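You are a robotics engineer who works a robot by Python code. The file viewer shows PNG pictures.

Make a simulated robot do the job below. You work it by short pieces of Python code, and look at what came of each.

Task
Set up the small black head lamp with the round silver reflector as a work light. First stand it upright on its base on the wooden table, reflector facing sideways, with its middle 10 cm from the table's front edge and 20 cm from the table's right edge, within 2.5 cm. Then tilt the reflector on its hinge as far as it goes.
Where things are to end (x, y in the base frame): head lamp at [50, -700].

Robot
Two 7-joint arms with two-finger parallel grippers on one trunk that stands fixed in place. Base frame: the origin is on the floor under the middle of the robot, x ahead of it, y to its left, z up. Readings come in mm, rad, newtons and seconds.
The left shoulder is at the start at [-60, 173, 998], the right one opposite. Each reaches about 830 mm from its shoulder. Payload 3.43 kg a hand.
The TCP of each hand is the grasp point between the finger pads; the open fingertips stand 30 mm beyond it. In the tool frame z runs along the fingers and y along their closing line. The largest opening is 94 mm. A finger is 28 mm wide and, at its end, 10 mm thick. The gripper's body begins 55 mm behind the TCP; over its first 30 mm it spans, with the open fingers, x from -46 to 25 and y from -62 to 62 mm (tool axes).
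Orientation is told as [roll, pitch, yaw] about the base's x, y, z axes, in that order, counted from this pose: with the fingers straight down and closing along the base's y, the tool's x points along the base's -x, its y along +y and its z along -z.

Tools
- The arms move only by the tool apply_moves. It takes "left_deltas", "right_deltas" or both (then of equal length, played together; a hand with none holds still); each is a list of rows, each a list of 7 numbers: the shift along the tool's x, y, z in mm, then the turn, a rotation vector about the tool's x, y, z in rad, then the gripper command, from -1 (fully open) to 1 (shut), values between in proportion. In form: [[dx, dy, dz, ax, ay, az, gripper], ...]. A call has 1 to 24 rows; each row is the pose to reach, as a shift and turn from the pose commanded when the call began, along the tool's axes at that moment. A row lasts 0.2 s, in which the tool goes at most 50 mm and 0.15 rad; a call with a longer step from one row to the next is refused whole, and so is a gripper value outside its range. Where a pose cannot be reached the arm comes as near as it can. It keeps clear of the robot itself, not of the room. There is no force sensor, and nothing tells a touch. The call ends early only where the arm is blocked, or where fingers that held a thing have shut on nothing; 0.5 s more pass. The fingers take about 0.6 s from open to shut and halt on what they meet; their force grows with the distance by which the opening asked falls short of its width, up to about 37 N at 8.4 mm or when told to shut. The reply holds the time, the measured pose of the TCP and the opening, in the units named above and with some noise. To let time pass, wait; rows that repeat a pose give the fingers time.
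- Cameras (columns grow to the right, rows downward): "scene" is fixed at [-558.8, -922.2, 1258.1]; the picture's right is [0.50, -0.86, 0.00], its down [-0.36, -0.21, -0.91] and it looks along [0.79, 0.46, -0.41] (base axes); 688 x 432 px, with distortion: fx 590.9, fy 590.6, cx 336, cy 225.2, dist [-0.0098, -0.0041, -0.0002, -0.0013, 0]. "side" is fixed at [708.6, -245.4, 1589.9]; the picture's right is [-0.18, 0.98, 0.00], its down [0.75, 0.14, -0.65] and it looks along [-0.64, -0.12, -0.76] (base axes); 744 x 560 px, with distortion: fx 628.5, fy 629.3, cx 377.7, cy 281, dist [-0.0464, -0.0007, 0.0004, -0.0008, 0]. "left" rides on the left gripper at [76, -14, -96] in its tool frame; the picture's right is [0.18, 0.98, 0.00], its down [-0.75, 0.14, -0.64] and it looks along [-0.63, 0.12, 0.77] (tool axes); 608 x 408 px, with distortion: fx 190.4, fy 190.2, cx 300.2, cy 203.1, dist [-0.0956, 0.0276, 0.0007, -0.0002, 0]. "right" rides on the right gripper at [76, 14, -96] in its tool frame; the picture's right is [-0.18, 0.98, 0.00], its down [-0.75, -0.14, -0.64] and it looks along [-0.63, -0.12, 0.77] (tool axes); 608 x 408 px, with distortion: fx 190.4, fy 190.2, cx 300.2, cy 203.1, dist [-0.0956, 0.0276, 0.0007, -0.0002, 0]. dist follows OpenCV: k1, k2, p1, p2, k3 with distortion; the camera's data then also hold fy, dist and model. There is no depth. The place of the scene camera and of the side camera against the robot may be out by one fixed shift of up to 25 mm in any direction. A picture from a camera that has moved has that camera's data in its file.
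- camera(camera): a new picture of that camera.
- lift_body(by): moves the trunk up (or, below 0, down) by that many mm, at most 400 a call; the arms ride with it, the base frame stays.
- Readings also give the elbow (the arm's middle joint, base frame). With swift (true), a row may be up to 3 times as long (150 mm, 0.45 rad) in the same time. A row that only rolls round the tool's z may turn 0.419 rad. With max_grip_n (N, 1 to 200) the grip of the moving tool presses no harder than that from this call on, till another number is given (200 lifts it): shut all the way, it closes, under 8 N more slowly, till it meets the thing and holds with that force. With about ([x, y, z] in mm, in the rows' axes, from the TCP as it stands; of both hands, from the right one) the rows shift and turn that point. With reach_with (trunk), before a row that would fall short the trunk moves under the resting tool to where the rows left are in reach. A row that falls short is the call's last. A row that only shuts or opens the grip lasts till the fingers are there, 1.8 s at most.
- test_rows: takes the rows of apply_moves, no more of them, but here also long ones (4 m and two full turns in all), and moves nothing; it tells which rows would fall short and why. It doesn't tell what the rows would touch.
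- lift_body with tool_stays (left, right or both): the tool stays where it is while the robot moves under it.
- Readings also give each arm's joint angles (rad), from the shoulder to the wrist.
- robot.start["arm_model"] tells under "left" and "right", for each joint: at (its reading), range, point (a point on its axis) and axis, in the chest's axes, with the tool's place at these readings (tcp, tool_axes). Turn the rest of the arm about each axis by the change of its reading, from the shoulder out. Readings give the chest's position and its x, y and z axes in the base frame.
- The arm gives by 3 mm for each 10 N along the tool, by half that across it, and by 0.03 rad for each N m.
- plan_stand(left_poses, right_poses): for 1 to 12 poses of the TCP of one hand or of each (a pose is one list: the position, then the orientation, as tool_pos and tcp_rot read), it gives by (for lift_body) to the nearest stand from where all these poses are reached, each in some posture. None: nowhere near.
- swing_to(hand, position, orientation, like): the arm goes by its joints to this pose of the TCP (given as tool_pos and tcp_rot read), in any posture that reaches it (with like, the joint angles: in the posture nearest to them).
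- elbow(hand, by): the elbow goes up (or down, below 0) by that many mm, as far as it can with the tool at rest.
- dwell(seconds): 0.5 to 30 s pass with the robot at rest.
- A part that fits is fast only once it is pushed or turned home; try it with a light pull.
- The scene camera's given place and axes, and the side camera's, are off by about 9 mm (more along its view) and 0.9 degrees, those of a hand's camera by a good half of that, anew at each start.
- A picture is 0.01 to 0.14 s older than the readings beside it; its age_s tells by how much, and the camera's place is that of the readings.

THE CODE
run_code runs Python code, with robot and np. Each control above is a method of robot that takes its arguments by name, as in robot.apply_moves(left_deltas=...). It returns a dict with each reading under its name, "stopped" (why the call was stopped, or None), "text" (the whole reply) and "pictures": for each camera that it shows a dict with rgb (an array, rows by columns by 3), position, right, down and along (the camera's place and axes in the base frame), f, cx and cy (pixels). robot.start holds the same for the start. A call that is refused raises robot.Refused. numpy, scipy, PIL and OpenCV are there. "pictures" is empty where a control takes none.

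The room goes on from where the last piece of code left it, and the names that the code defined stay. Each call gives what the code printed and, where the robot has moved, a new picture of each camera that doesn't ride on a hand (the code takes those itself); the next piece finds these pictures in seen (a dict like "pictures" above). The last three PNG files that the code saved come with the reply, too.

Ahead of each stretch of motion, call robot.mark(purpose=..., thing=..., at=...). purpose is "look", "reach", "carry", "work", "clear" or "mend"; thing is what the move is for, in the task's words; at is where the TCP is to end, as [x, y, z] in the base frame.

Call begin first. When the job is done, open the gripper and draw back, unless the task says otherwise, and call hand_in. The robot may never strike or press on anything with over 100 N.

Request:
begin()

```text
The code runs in /workdir/runs/start0.
time: 0.0
left_tool_pos: [362.0, -11.6, 1027.6]
left_tcp_rot: [0.0, 0.0, 0.001]
left_width: 93.9
left_joint angles: [-0.651, 0.473, -0.042, 1.412, -0.36, 1.353, 0.682]
left_elbow: [125.2, 164.7, 1265.2]
right_tool_pos: [57.4, -526.2, 1000.1]
right_tcp_rot: [-0.001, -0.001, 0.0]
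right_width: 93.9
right_joint angles: [1.04, -0.206, -0.168, 1.873, -0.017, 1.093, -1.234]
right_elbow: [-37.1, -262.0, 1309.1]
trunk travel left (down, up): [-275.0, 60.0]
chest position: [-89.9, 1.1, 1002.8]
chest axes: [[0.9892, 0.0, -0.1469], [0.0, 1.0, 0.0], [0.1469, 0.0, 0.9892]]
at 0 s; pictures: scene, side
```

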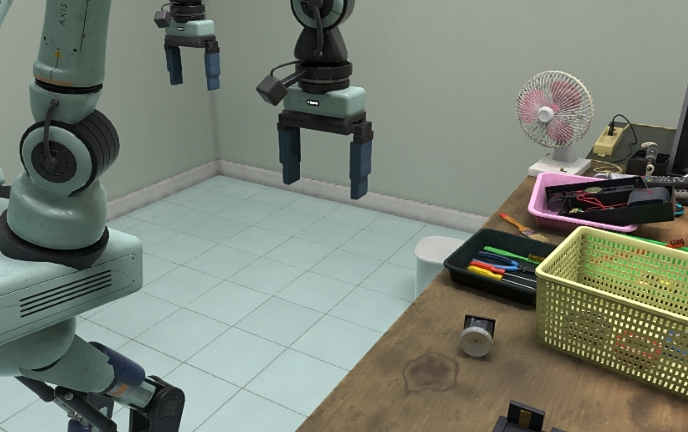

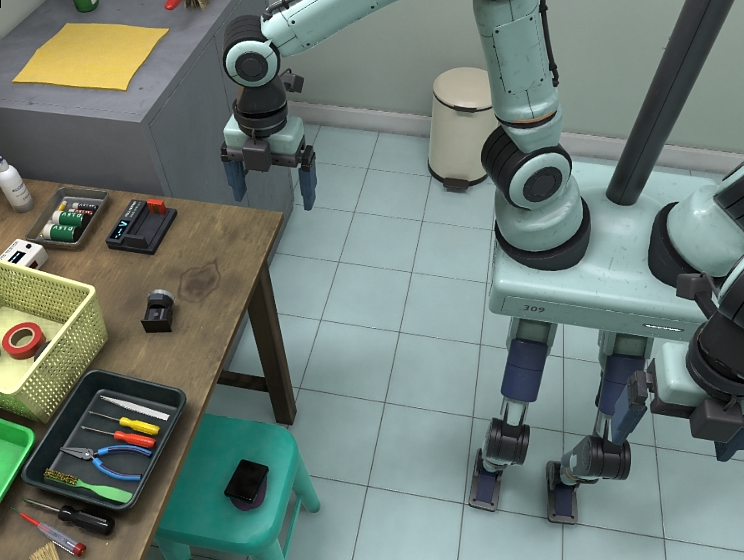

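```python
from PIL import Image
import cv2
print(robot.start.keys())
print(robot.start['arm_model'])
P={}
for c in ['scene','side','right']:
    r=robot.camera(camera=c); P[c]=r['pictures'][c]
    print({k:v for k,v in P[c].items() if k!='rgb'})
def crop(p,box,s,name):
    im=Image.fromarray(p['rgb']).crop(box); im=im.resize((im.width*s,im.height*s),Image.BICUBIC); im.save(name)
crop(P['scene'],(440,295,520,375),10,'a.png')
crop(P['side'],(120,270,200,350),10,'b.png')
crop(P['right'],(0,0,608,408),2,'c.png')
```

```text
dict_keys(['stopped', 'text', 'time', 'left_tool_pos', 'left_tcp_rot', 'left_width', 'left_joint angles', 'left_elbow', 'right_tool_pos', 'right_tcp_rot', 'right_width', 'right_joint angles', 'right_elbow', 'trunk travel left (down, up)', 'chest position', 'chest axes', 'pictures', 'arm_model'])
{'left': {'at': [-0.65136, 0.47281, -0.04206, 1.4118, -0.36006, 1.35228, 0.68277], 'range': [[-2.25147, 2.25147], [-1.46608, 2.05949], [-2.56563, 2.56563], [0.03491, 2.56563], [-2.86234, 2.86234], [-2.00713, 2.00713], [-3.00197, 3.00197]], 'point': [[30.0, 119.2, -148.5], [30.0, 173.4, 0.0], [65.0, 177.9, 90.1], [172.7, 165.9, 291.2], [255.7, 112.3, 315.4], [413.7, -12.3, 294.5], [424.0, -12.3, 225.2]], 'axis': [[0.0, 0.3429, 0.9394], [0.6063, 0.747, -0.2727], [-0.3621, -0.0459, -0.931], [0.5761, 0.7742, -0.2623], [-0.7809, 0.616, 0.1032], [0.6242, 0.7758, 0.0927], [-0.1469, 0.0001, 0.9892]], 'slides': [False, False, False, False, False, False, False], 'tcp': [443.8, -12.3, 91.7], 'tool_axes': [[-0.9892, 0.0, -0.1469], [0.0, 1.0, -0.0001], [0.1469, -0.0001, -0.9892]]}, 'right': {'at': [1.04074, -0.2063, -0.16825, 1.87326, -0.0178, 1.09345, -1.23308], 'range': [[-2.25147, 2.25147], [-1.46608, 2.05949], [-2.56563, 2.56563], [0.03491, 2.56563], [-2.86234, 2.86234],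 [-2.00713, 2.00713], [-3.00197, 3.00197]], 'point': [[30.0, -119.2, -148.5], [30.0, -173.4, 0.0], [20.0, -189.9, 94.8], [8.8, -261.2, 311.5], [43.1, -356.6, 304.3], [115.6, -526.2, 221.1], [125.9, -526.2, 151.8]], 'axis': [[0.0, 0.3429, -0.9394], [0.8628, 0.4749, 0.1734], [-0.1035, -0.1696, 0.9801], [0.9335, 0.3236, 0.1546], [0.3586, -0.8381, -0.4112], [0.9333, 0.3313, 0.1387], [0.147, -0.0001, -0.9892]], 'slides': [False, False, False, False, False, False, False], 'tcp': [145.8, -526.2, 18.3], 'tool_axes': [[-0.9892, 0.0, -0.147], [0.0, 1.0, -0.0001], [0.147, -0.0001, -0.9892]]}}
{'position': array([-558.8, -922.2, 1258.1]), 'right': array([ 0.5045, -0.8634,  0.    ]), 'down': array([-0.3574, -0.2088, -0.9103]), 'along': array([ 0.786 ,  0.4592, -0.414 ]), 'f': 590.9, 'cx': 336.0, 'cy': 225.2, 'fy': 590.6, 'dist': array([-0.0098, -0.0041, -0.0002, -0.0013,  0.    ]), 'model': 'radial', 'age_s': 0.136}
{'position': array([ 708.6, -245.4, 1589.9]), 'right': array([-0.1801,  0.9837,  0.    ]), 'down': array([ 0.7477,  0.1369, -0.6498]), 'along': array([-0.6391, -0.117 , -0.7601]), 'f': 628.5, 'cx': 377.7, 'cy': 281.0, 'fy': 629.3, 'dist': array([-0.0464, -0.0007,  0.0004, -0.0008,  0.    ]), 'model': 'radial', 'age_s': 0.129}
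{'position': array([ -18.4, -510.7, 1094.5]), 'right': array([ 1.834e-01,  9.830e-01, -3.000e-04]), 'down': array([ 0.753 , -0.1402,  0.6429]), 'along': array([ 0.6319, -0.1181, -0.7659]), 'f': 190.4, 'cx': 300.2, 'cy': 203.1, 'fy': 190.2, 'dist': array([-0.0956,  0.0276,  0.0007, -0.0002,  0.    ]), 'model': 'radial', 'age_s': 0.136}
at 0 s; pictures: a.png, b.png, c.png
```

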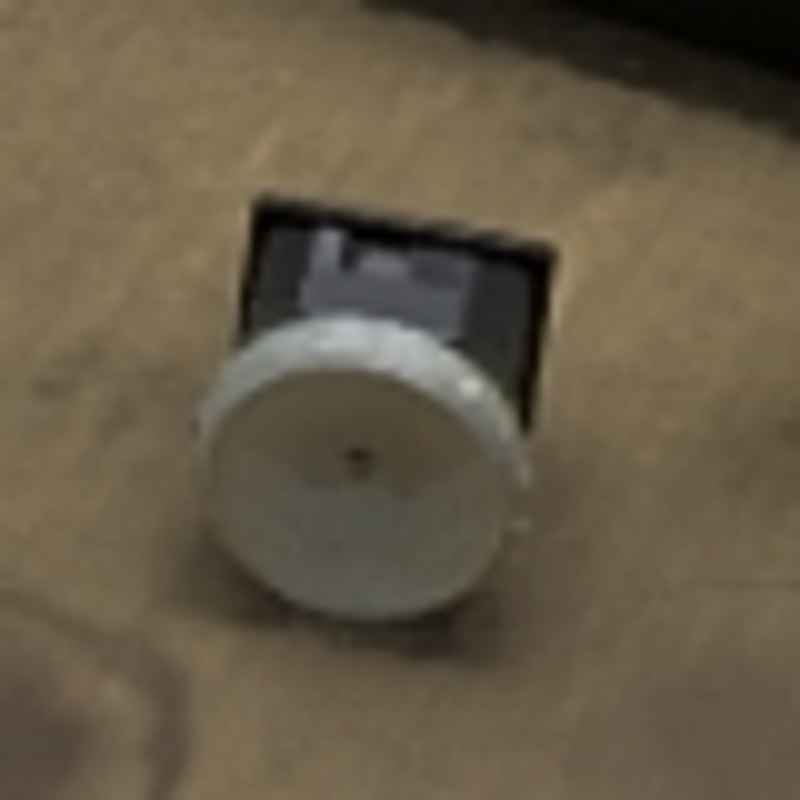

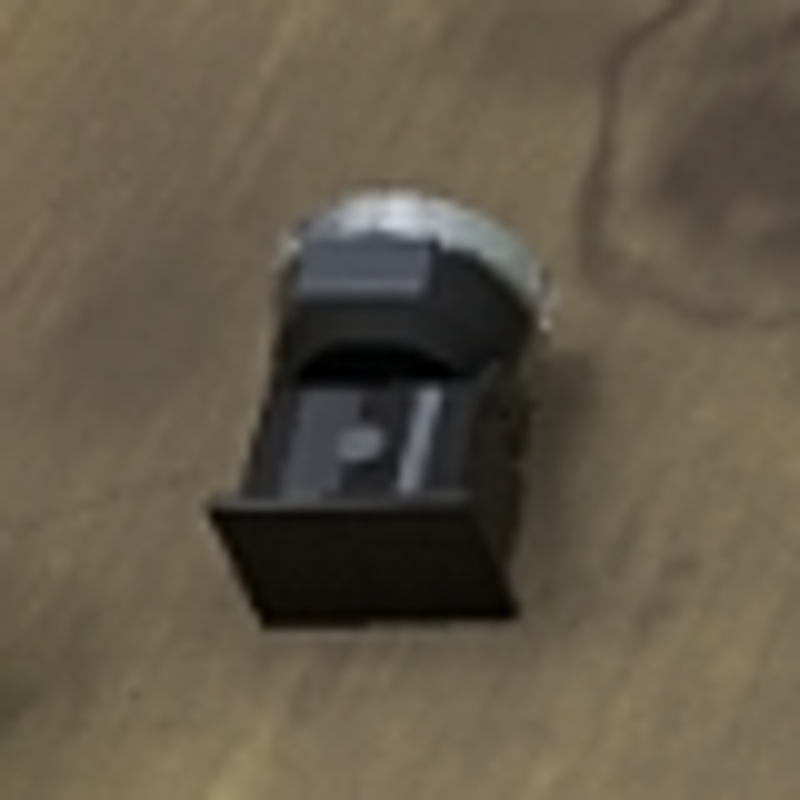

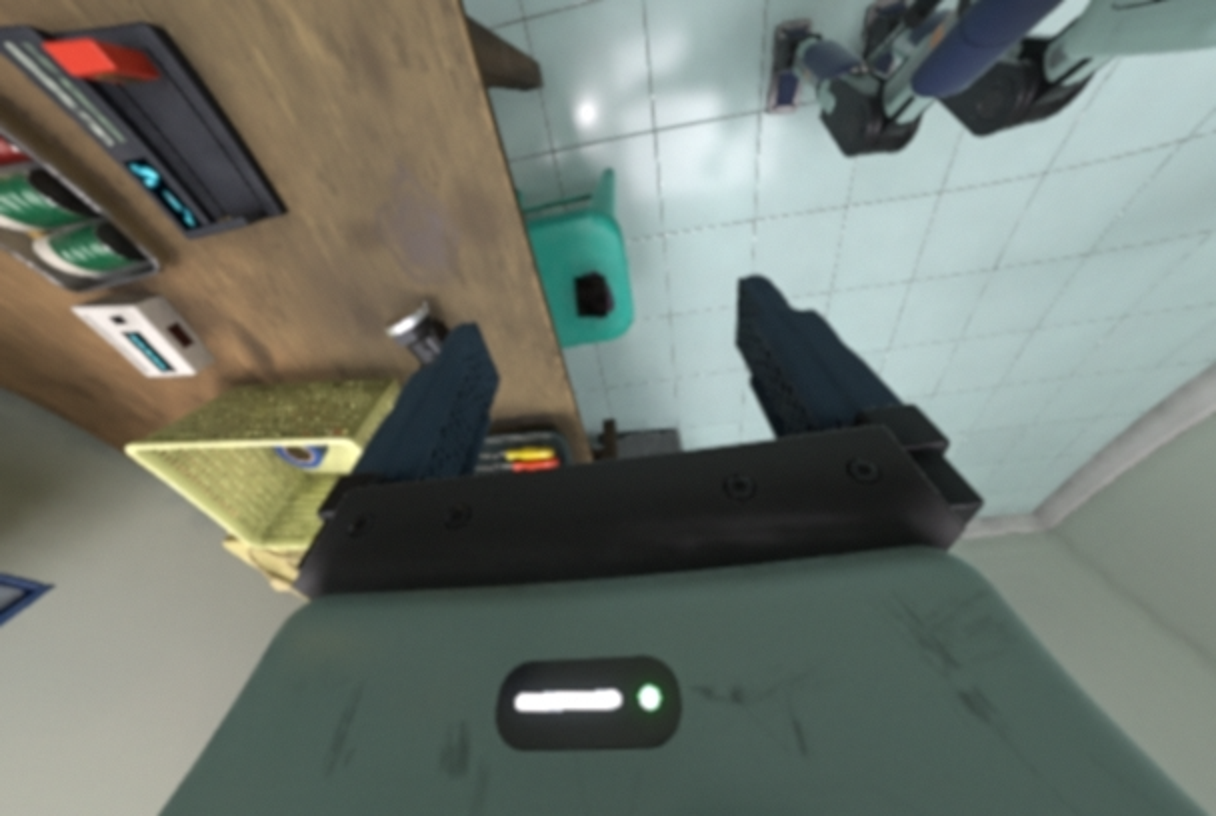

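```python
def K(p): return np.array([[p['f'],0,p['cx']],[0,p.get('fy',p['f']),p['cy']],[0,0,1.]])
def Rm(p): return np.array([p['right'],p['down'],p['along']])
def ray(p,uv):
    n=cv2.undistortPointsIter(np.array([[uv]],float),K(p),np.array(p['dist']),None,None,(cv2.TERM_CRITERIA_COUNT|cv2.TERM_CRITERIA_EPS,100,1e-9))[0,0]
    d=Rm(p).T@np.array([n[0],n[1],1]); return np.array(p['position']),d/np.linalg.norm(d)
def proj(p,X):
    X=np.atleast_2d(np.array(X,float)); Xc=(X-p['position'])@Rm(p).T
    return cv2.projectPoints(Xc,np.zeros(3),np.zeros(3),K(p),np.array(p['dist']))[0][:,0]
def tri(*obs):
    A=np.zeros((3,3));b=np.zeros(3);rs=[]
    for p,uv in obs:
        o,d=ray(p,uv);M=np.eye(3)-np.outer(d,d);A+=M;b+=M@o;rs.append((o,M))
    X=np.linalg.solve(A,b); return X.round(1),[round(float(np.linalg.norm(M@(X-o))),1) for o,M in rs]
def onz(p,uv,z):
    o,d=ray(p,uv); return (o+d*(z-o[2])/d[2]).round(1)
def avg(c,n=12):
    ps=[robot.camera(camera=c)['pictures'][c] for i in range(n)]
    p=dict(ps[-1]); p['f32']=np.mean([q['rgb'].astype(float) for q in ps],0); p['rgb']=p['f32'].round().astype(np.uint8)
    for k in ['position','right','down','along']: p[k]=np.mean([q[k] for q in ps],0)
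    return p
P={c:avg(c,8) for c in ['scene','side','right']}
P0=P
def crop(p,box,s,name,g=1.0):
    a=p.get('f32',p['rgb']).astype(np.float32)[box[1]:box[3],box[0]:box[2]]
    a=cv2.resize(a,None,fx=s,fy=s,interpolation=cv2.INTER_CUBIC).clip(0,255)
    a=(255*(a/255)**g).astype(np.uint8)
    if name: Image.fromarray(a).save(name)
    return a
S=lambda x,y:(440+x/10-.5,295+y/10-.5)
D=lambda x,y:(120+x/10-.5,270+y/10-.5)
print('plate TL',tri((P['scene'],S(255,200)),(P['side'],D(470,500))))
print('plate TR',tri((P['scene'],S(557,245)),(P['side'],D(208,503))))
print('refl top',tri((P['scene'],S(370,340)),(P['side'],D(400,210))))
crop(P['scene'],(440,295,520,375),10,'a.png',.6)
crop(P['side'],(120,270,200,350),10,'b.png',.6)
crop(P['right'],(180,130,260,210),10,'c.png',.6)
```

```text
plate TL (array([ 169.5, -704.9,  775.7]), [10.8, 10.8])
plate TR (array([ 177.9, -747.3,  776.5]), [11.1, 11.1])
refl top (array([ 123.1, -734.8,  788.4]), [12.2, 12.2])
at 0 s; pictures: a.png, b.png, c.png
```

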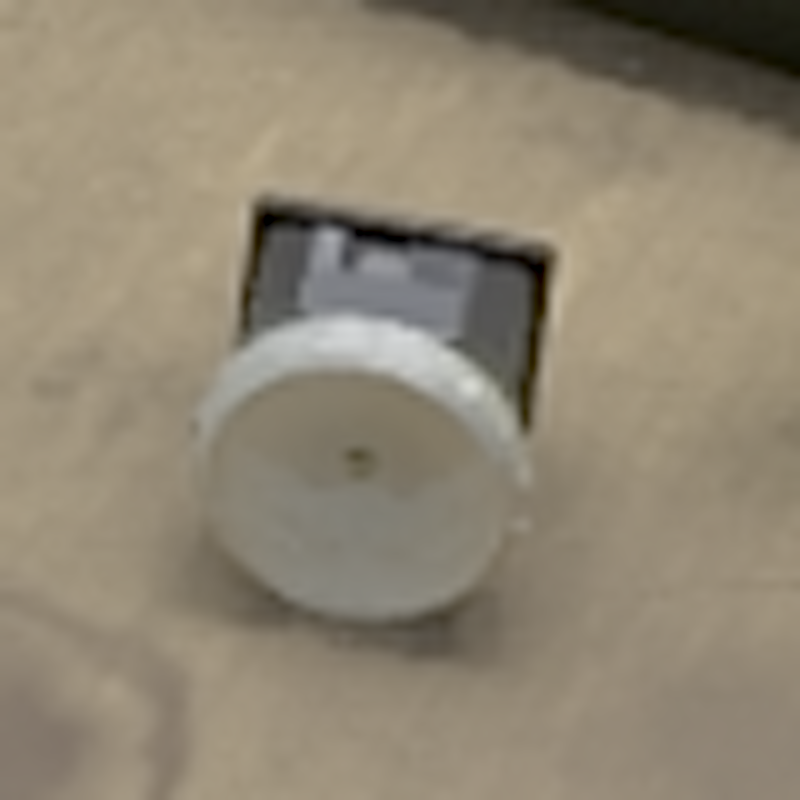

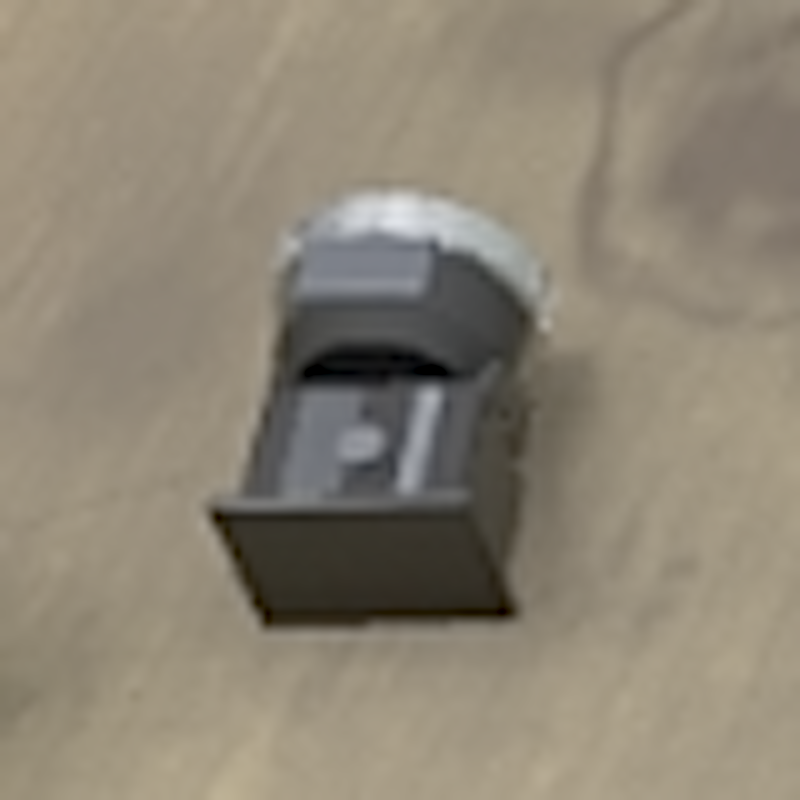

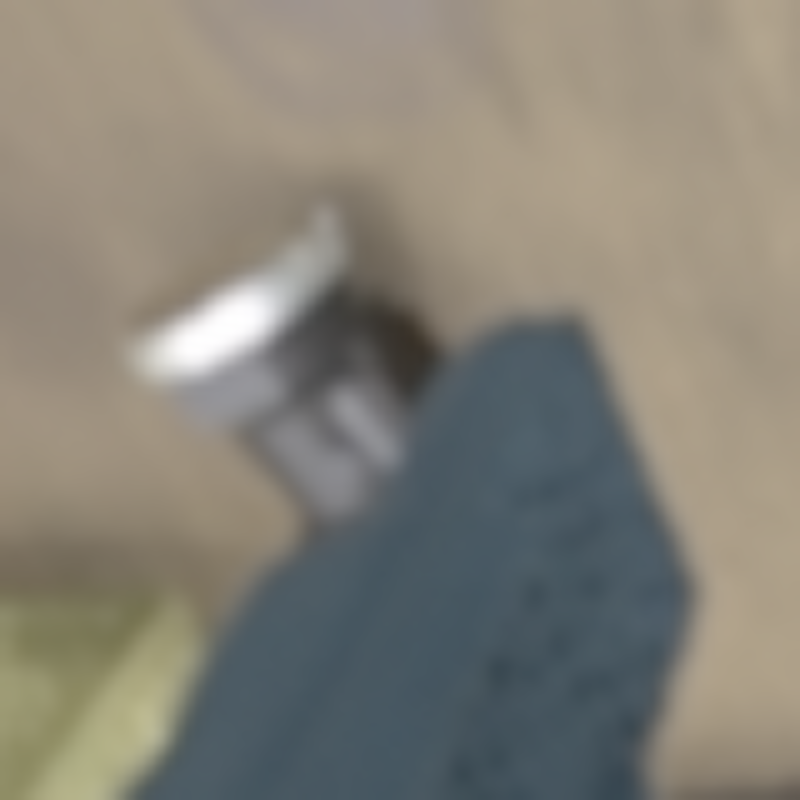

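```python
crop(P['scene'],(0,0,688,432),2,'a.png',.8)
crop(P['side'],(0,0,744,560),2,'b.png',.8)
crop(P['right'],(0,0,400,280),4,'c.png',.8);None
```

```text
at 0 s; pictures: a.png, b.png, c.png
```

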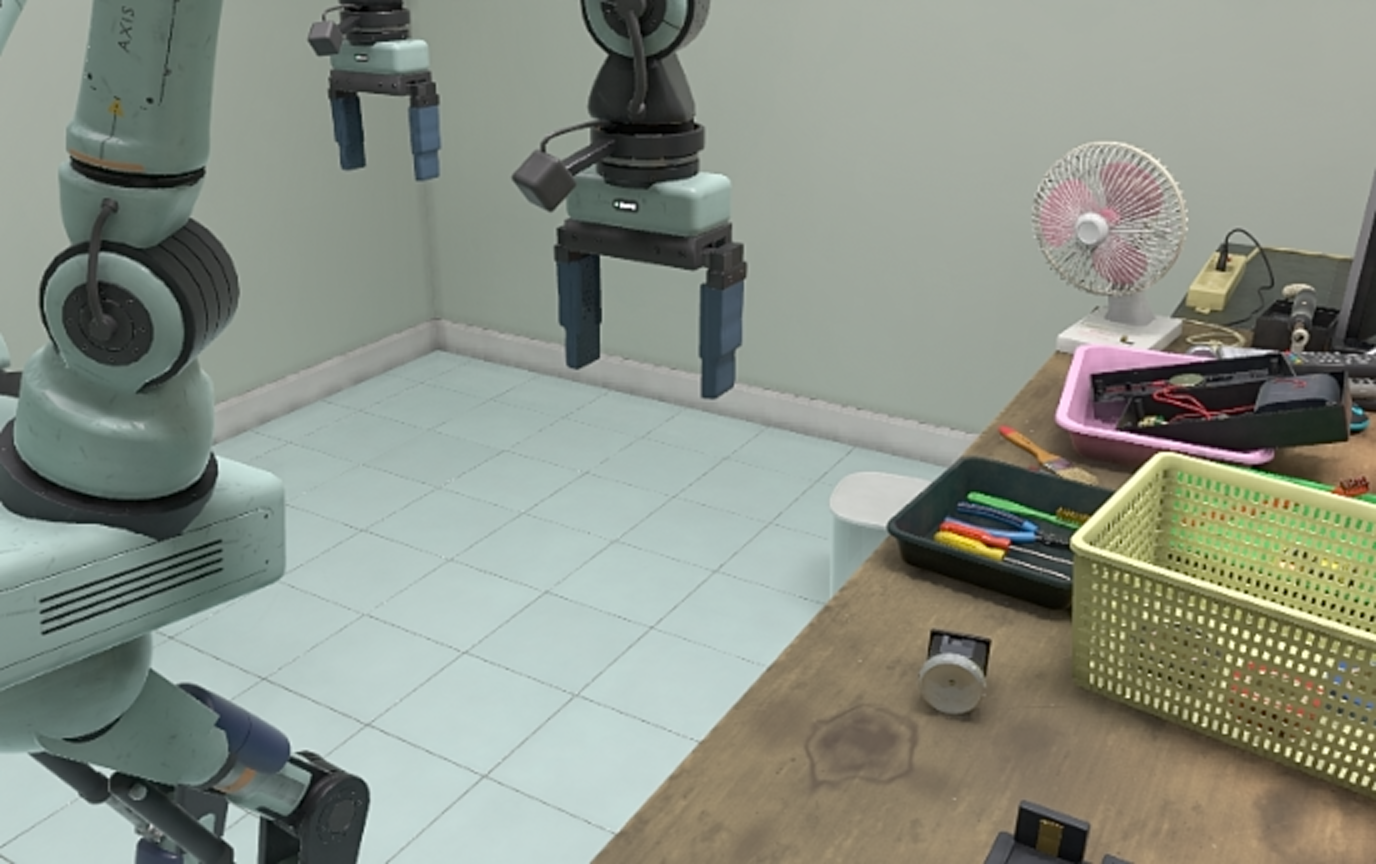

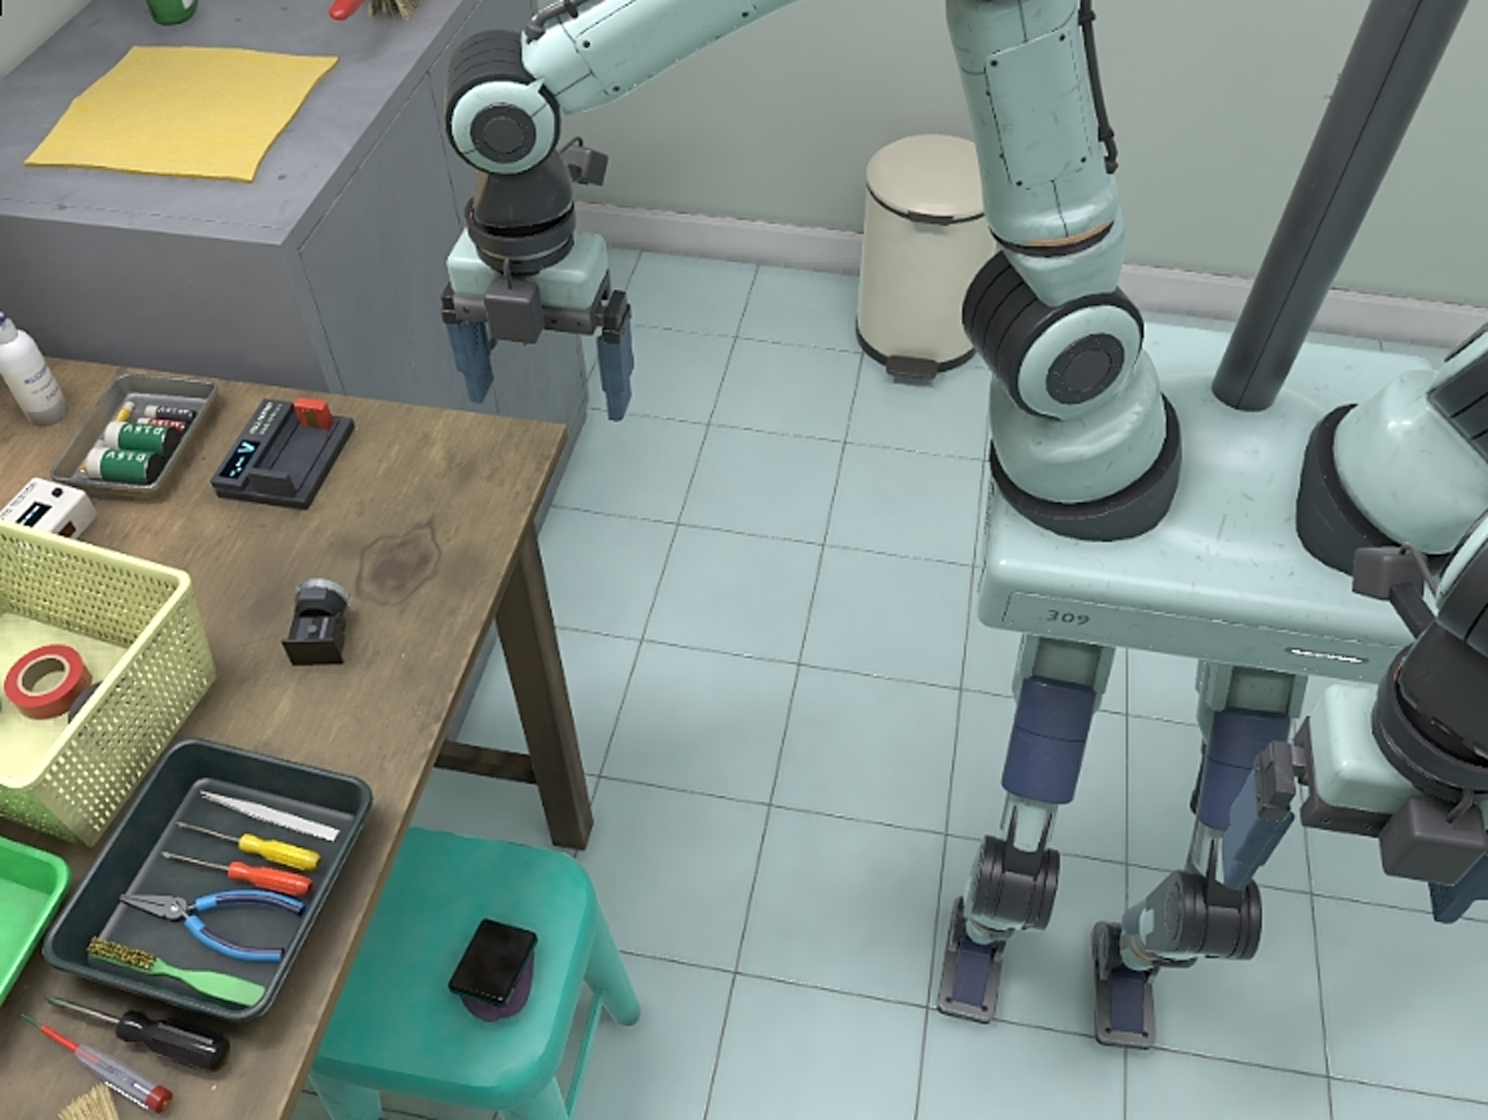

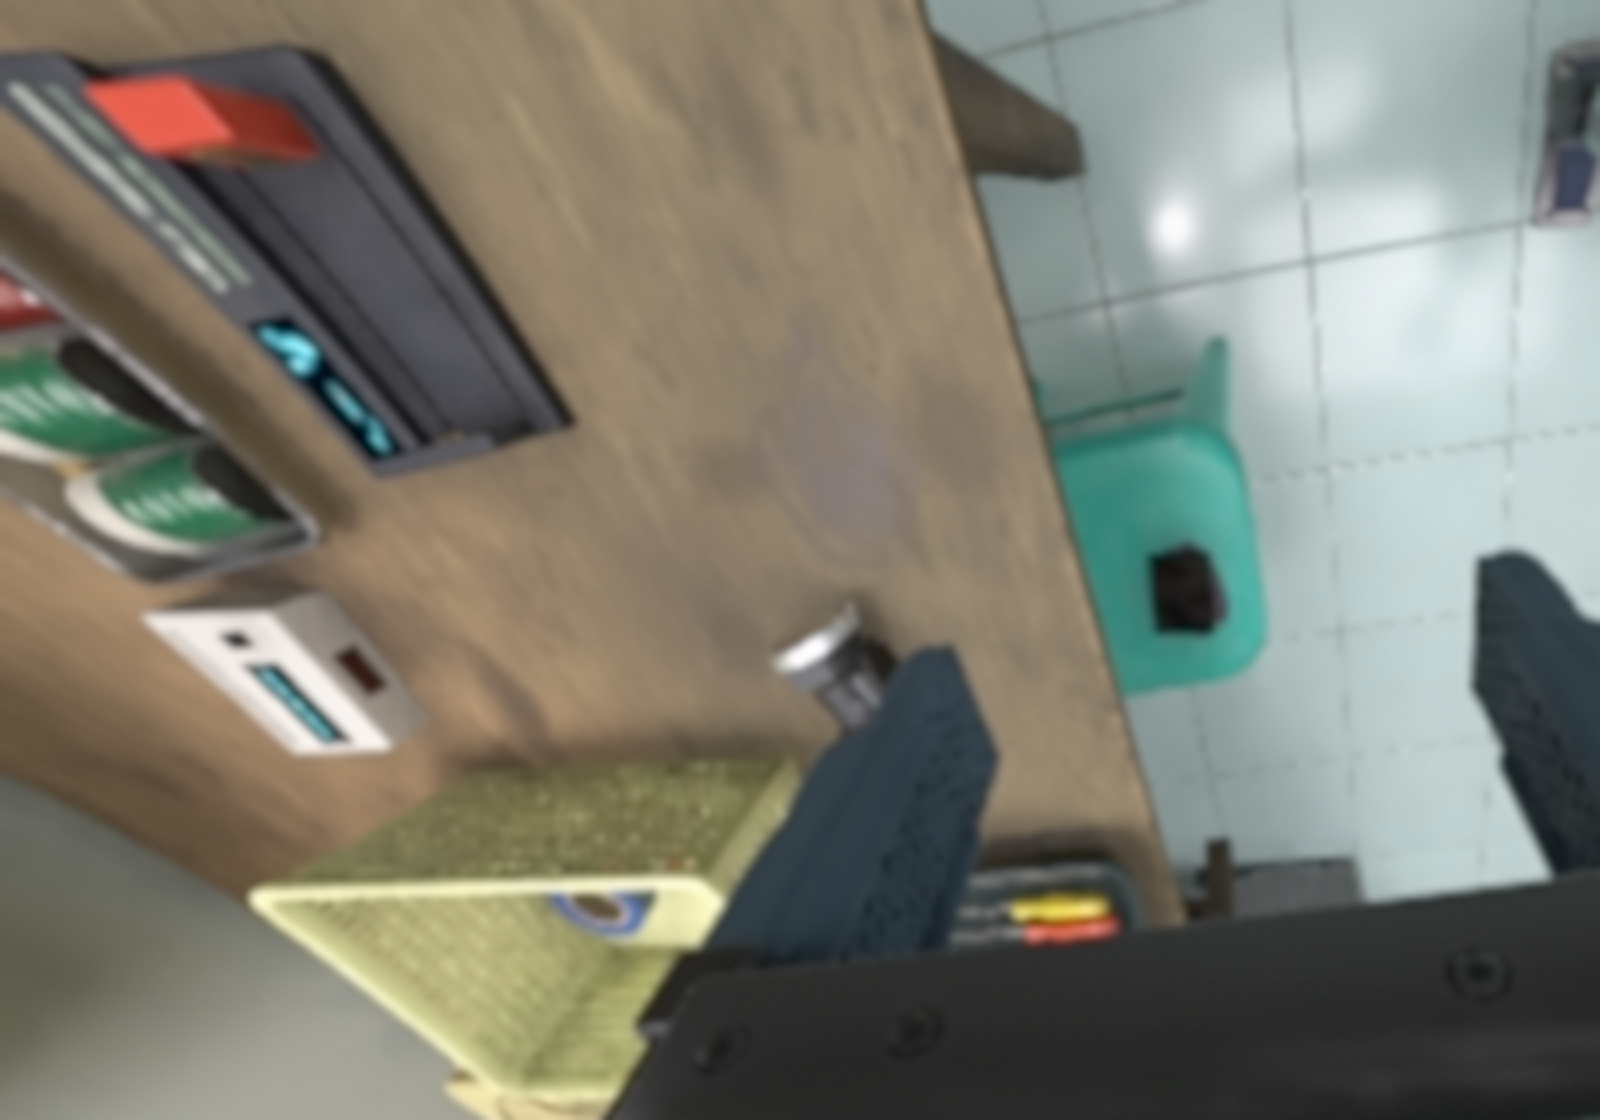

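```python
from scipy.spatial.transform import Rotation as Rot
R0=np.diag([-1.,1,-1])
def Rtool(rpy): return Rot.from_euler('xyz',rpy).as_matrix()@R0
def tips(pos,rpy,w):
    R=Rtool(rpy);L=[]
    for s in (-1,1):
        L.append([np.array(pos)+R@np.array([x,s*(w/2+t),30]) for x,t in[(-14,0),(14,0),(14,10),(-14,10)]])
    return np.array(L)
def over(p,box,s,name,polys=[],pts=[],g=.7,grid=10):
    a=crop(p,box,s,None,g).copy()
    f=lambda X:((proj(p,X)-np.array(box[:2])+.5)*s).round().astype(np.int32)
    for q in polys: cv2.polylines(a,[f(q)],True,(255,0,0),1,cv2.LINE_AA)
    for q in pts: cv2.circle(a,tuple(int(v) for v in f(q)[0]),3,(255,255,0),-1)
    if name: Image.fromarray(a).save(name)
    return a
st=robot.start
TR=tips(st['right_tool_pos'],st['right_tcp_rot'],93.9);TL=tips(st['left_tool_pos'],st['left_tcp_rot'],93.9)
a=over(P['scene'],(270,150,390,220),10,None,TR);b=over(P['scene'],(130,40,250,110),10,None,TL)
Image.fromarray(np.vstack([a,b])).save('a.png')
a=over(P['side'],(210,160,330,230),10,None,TR);b=over(P['side'],(600,400,744,470),10,None,TL)
Image.fromarray(np.vstack([np.pad(a,((0,0),(0,240),(0,0))),b])).save('b.png')
over(P['right'],(170,110,450,250),5,'c.png',TR);None
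```

```text
at 0 s; pictures: a.png, b.png, c.png
```

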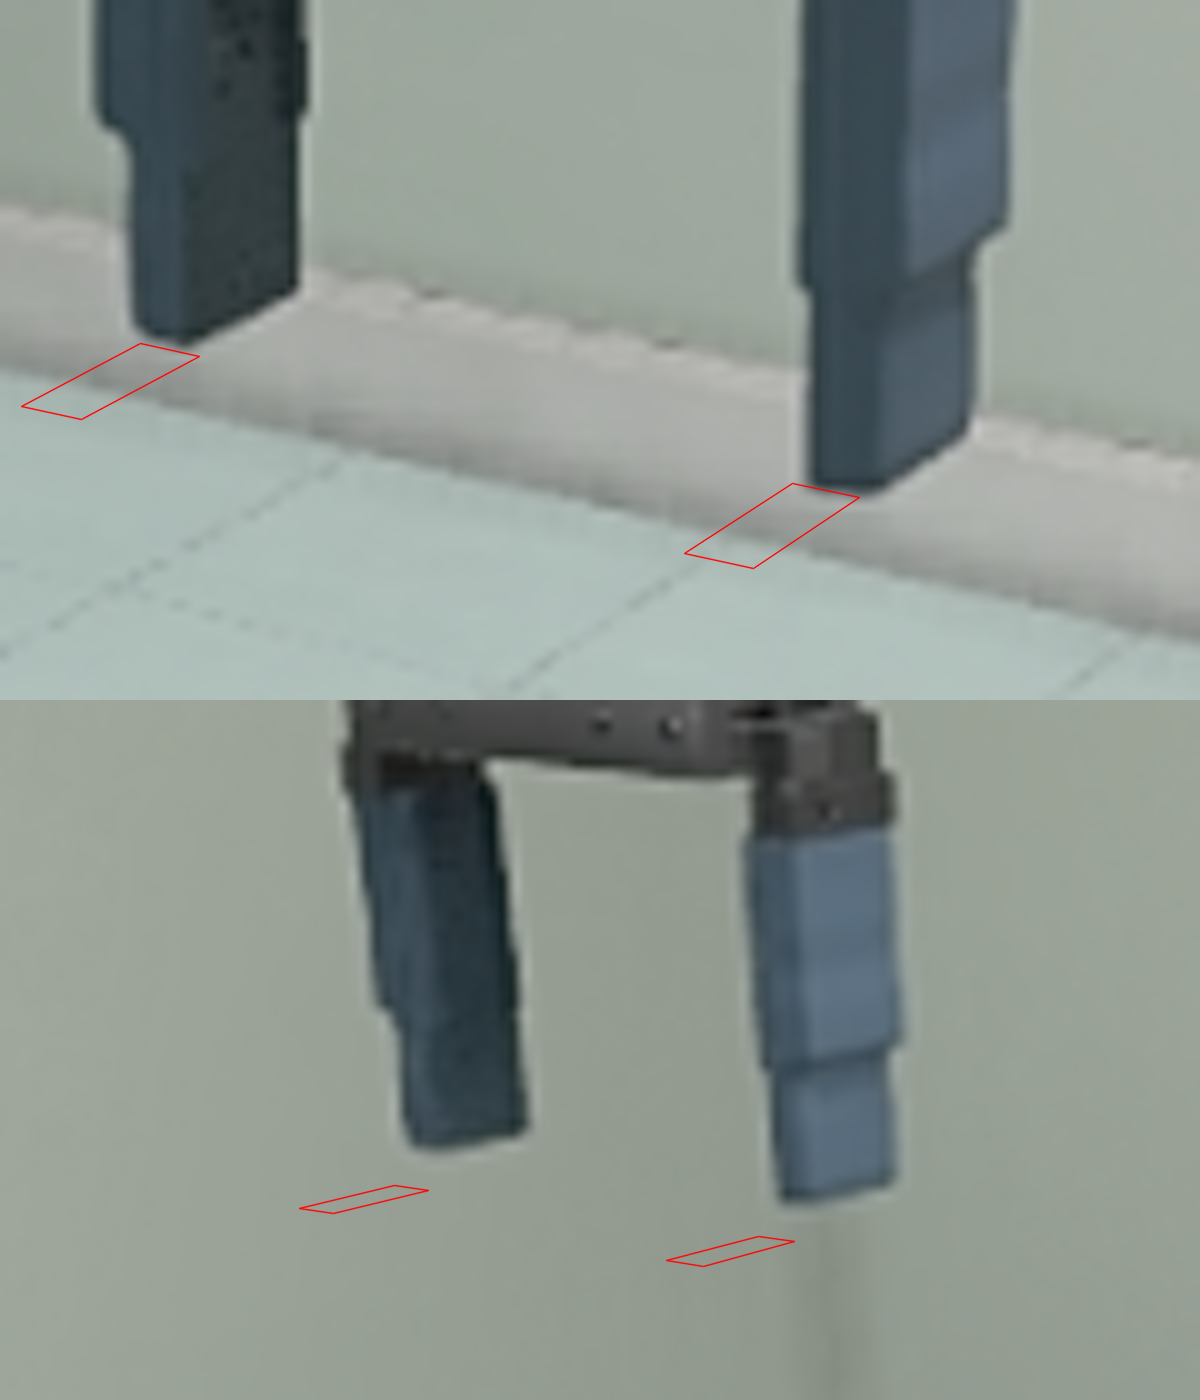

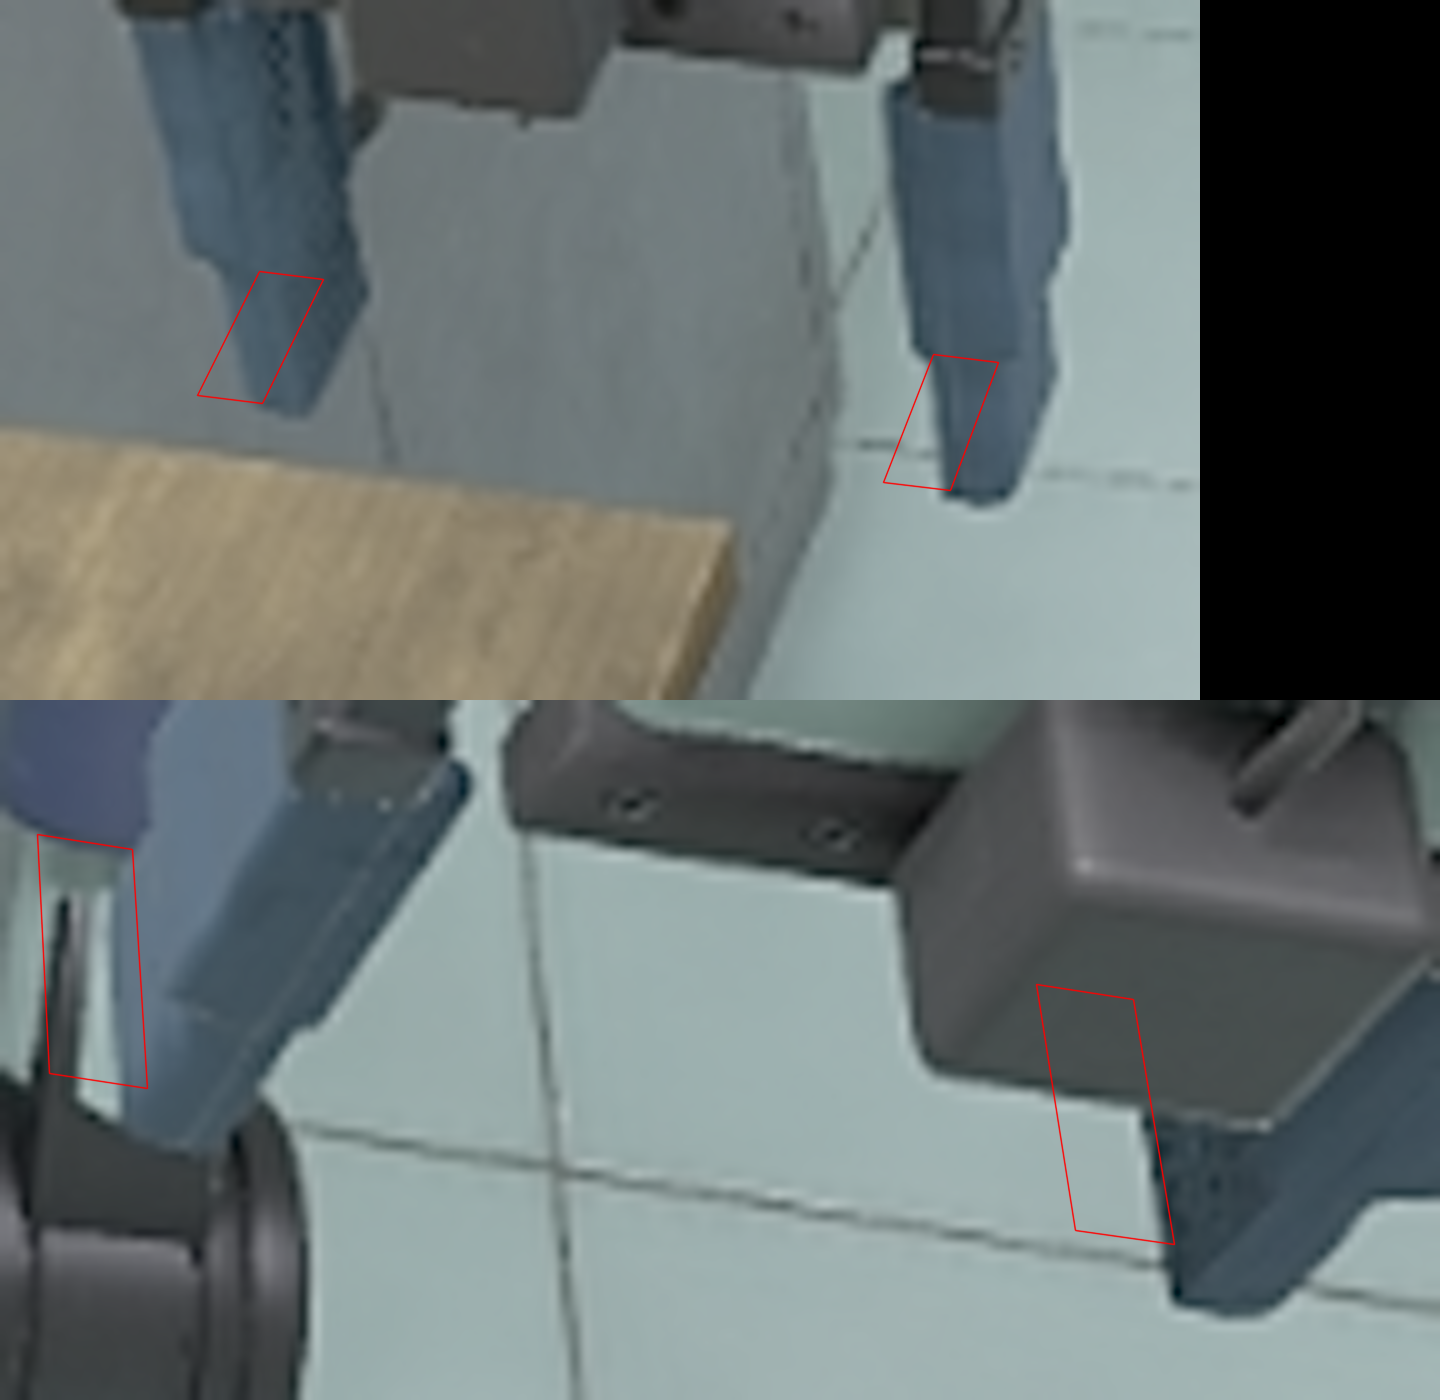

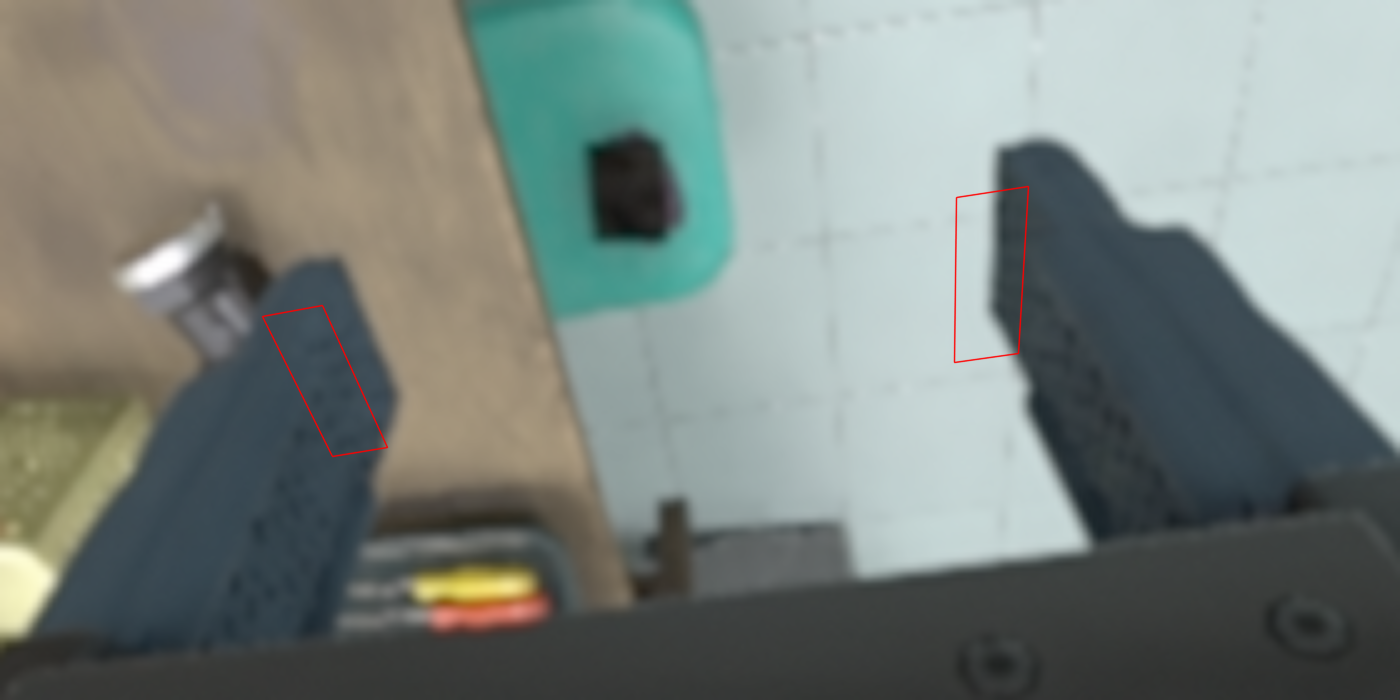

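```python
def grid(p,box,s,name,g=.7,step=10):
    a=crop(p,box,s,None,g).copy()
    for u in range((box[0]//step+1)*step,box[2],step):
        x=int((u-box[0]+.5)*s);cv2.line(a,(x,0),(x,10),(255,255,0),1);cv2.putText(a,str(u),(x-14,24),0,.4,(255,255,0),1)
    for v in range((box[1]//step+1)*step,box[3],step):
        y=int((v-box[1]+.5)*s);cv2.line(a,(0,y),(10,y),(255,255,0),1);cv2.putText(a,str(v),(12,y+4),0,.4,(255,255,0),1)
    if name: Image.fromarray(a).save(name)
    return a
grid(P['scene'],(380,220,600,432),6,'a.png')
grid(P['side'],(80,180,300,360),6,'b.png')
grid(P['side'],(10,360,210,520),6,'c.png');None
```

```text
at 0 s; pictures: a.png, b.png, c.png
```

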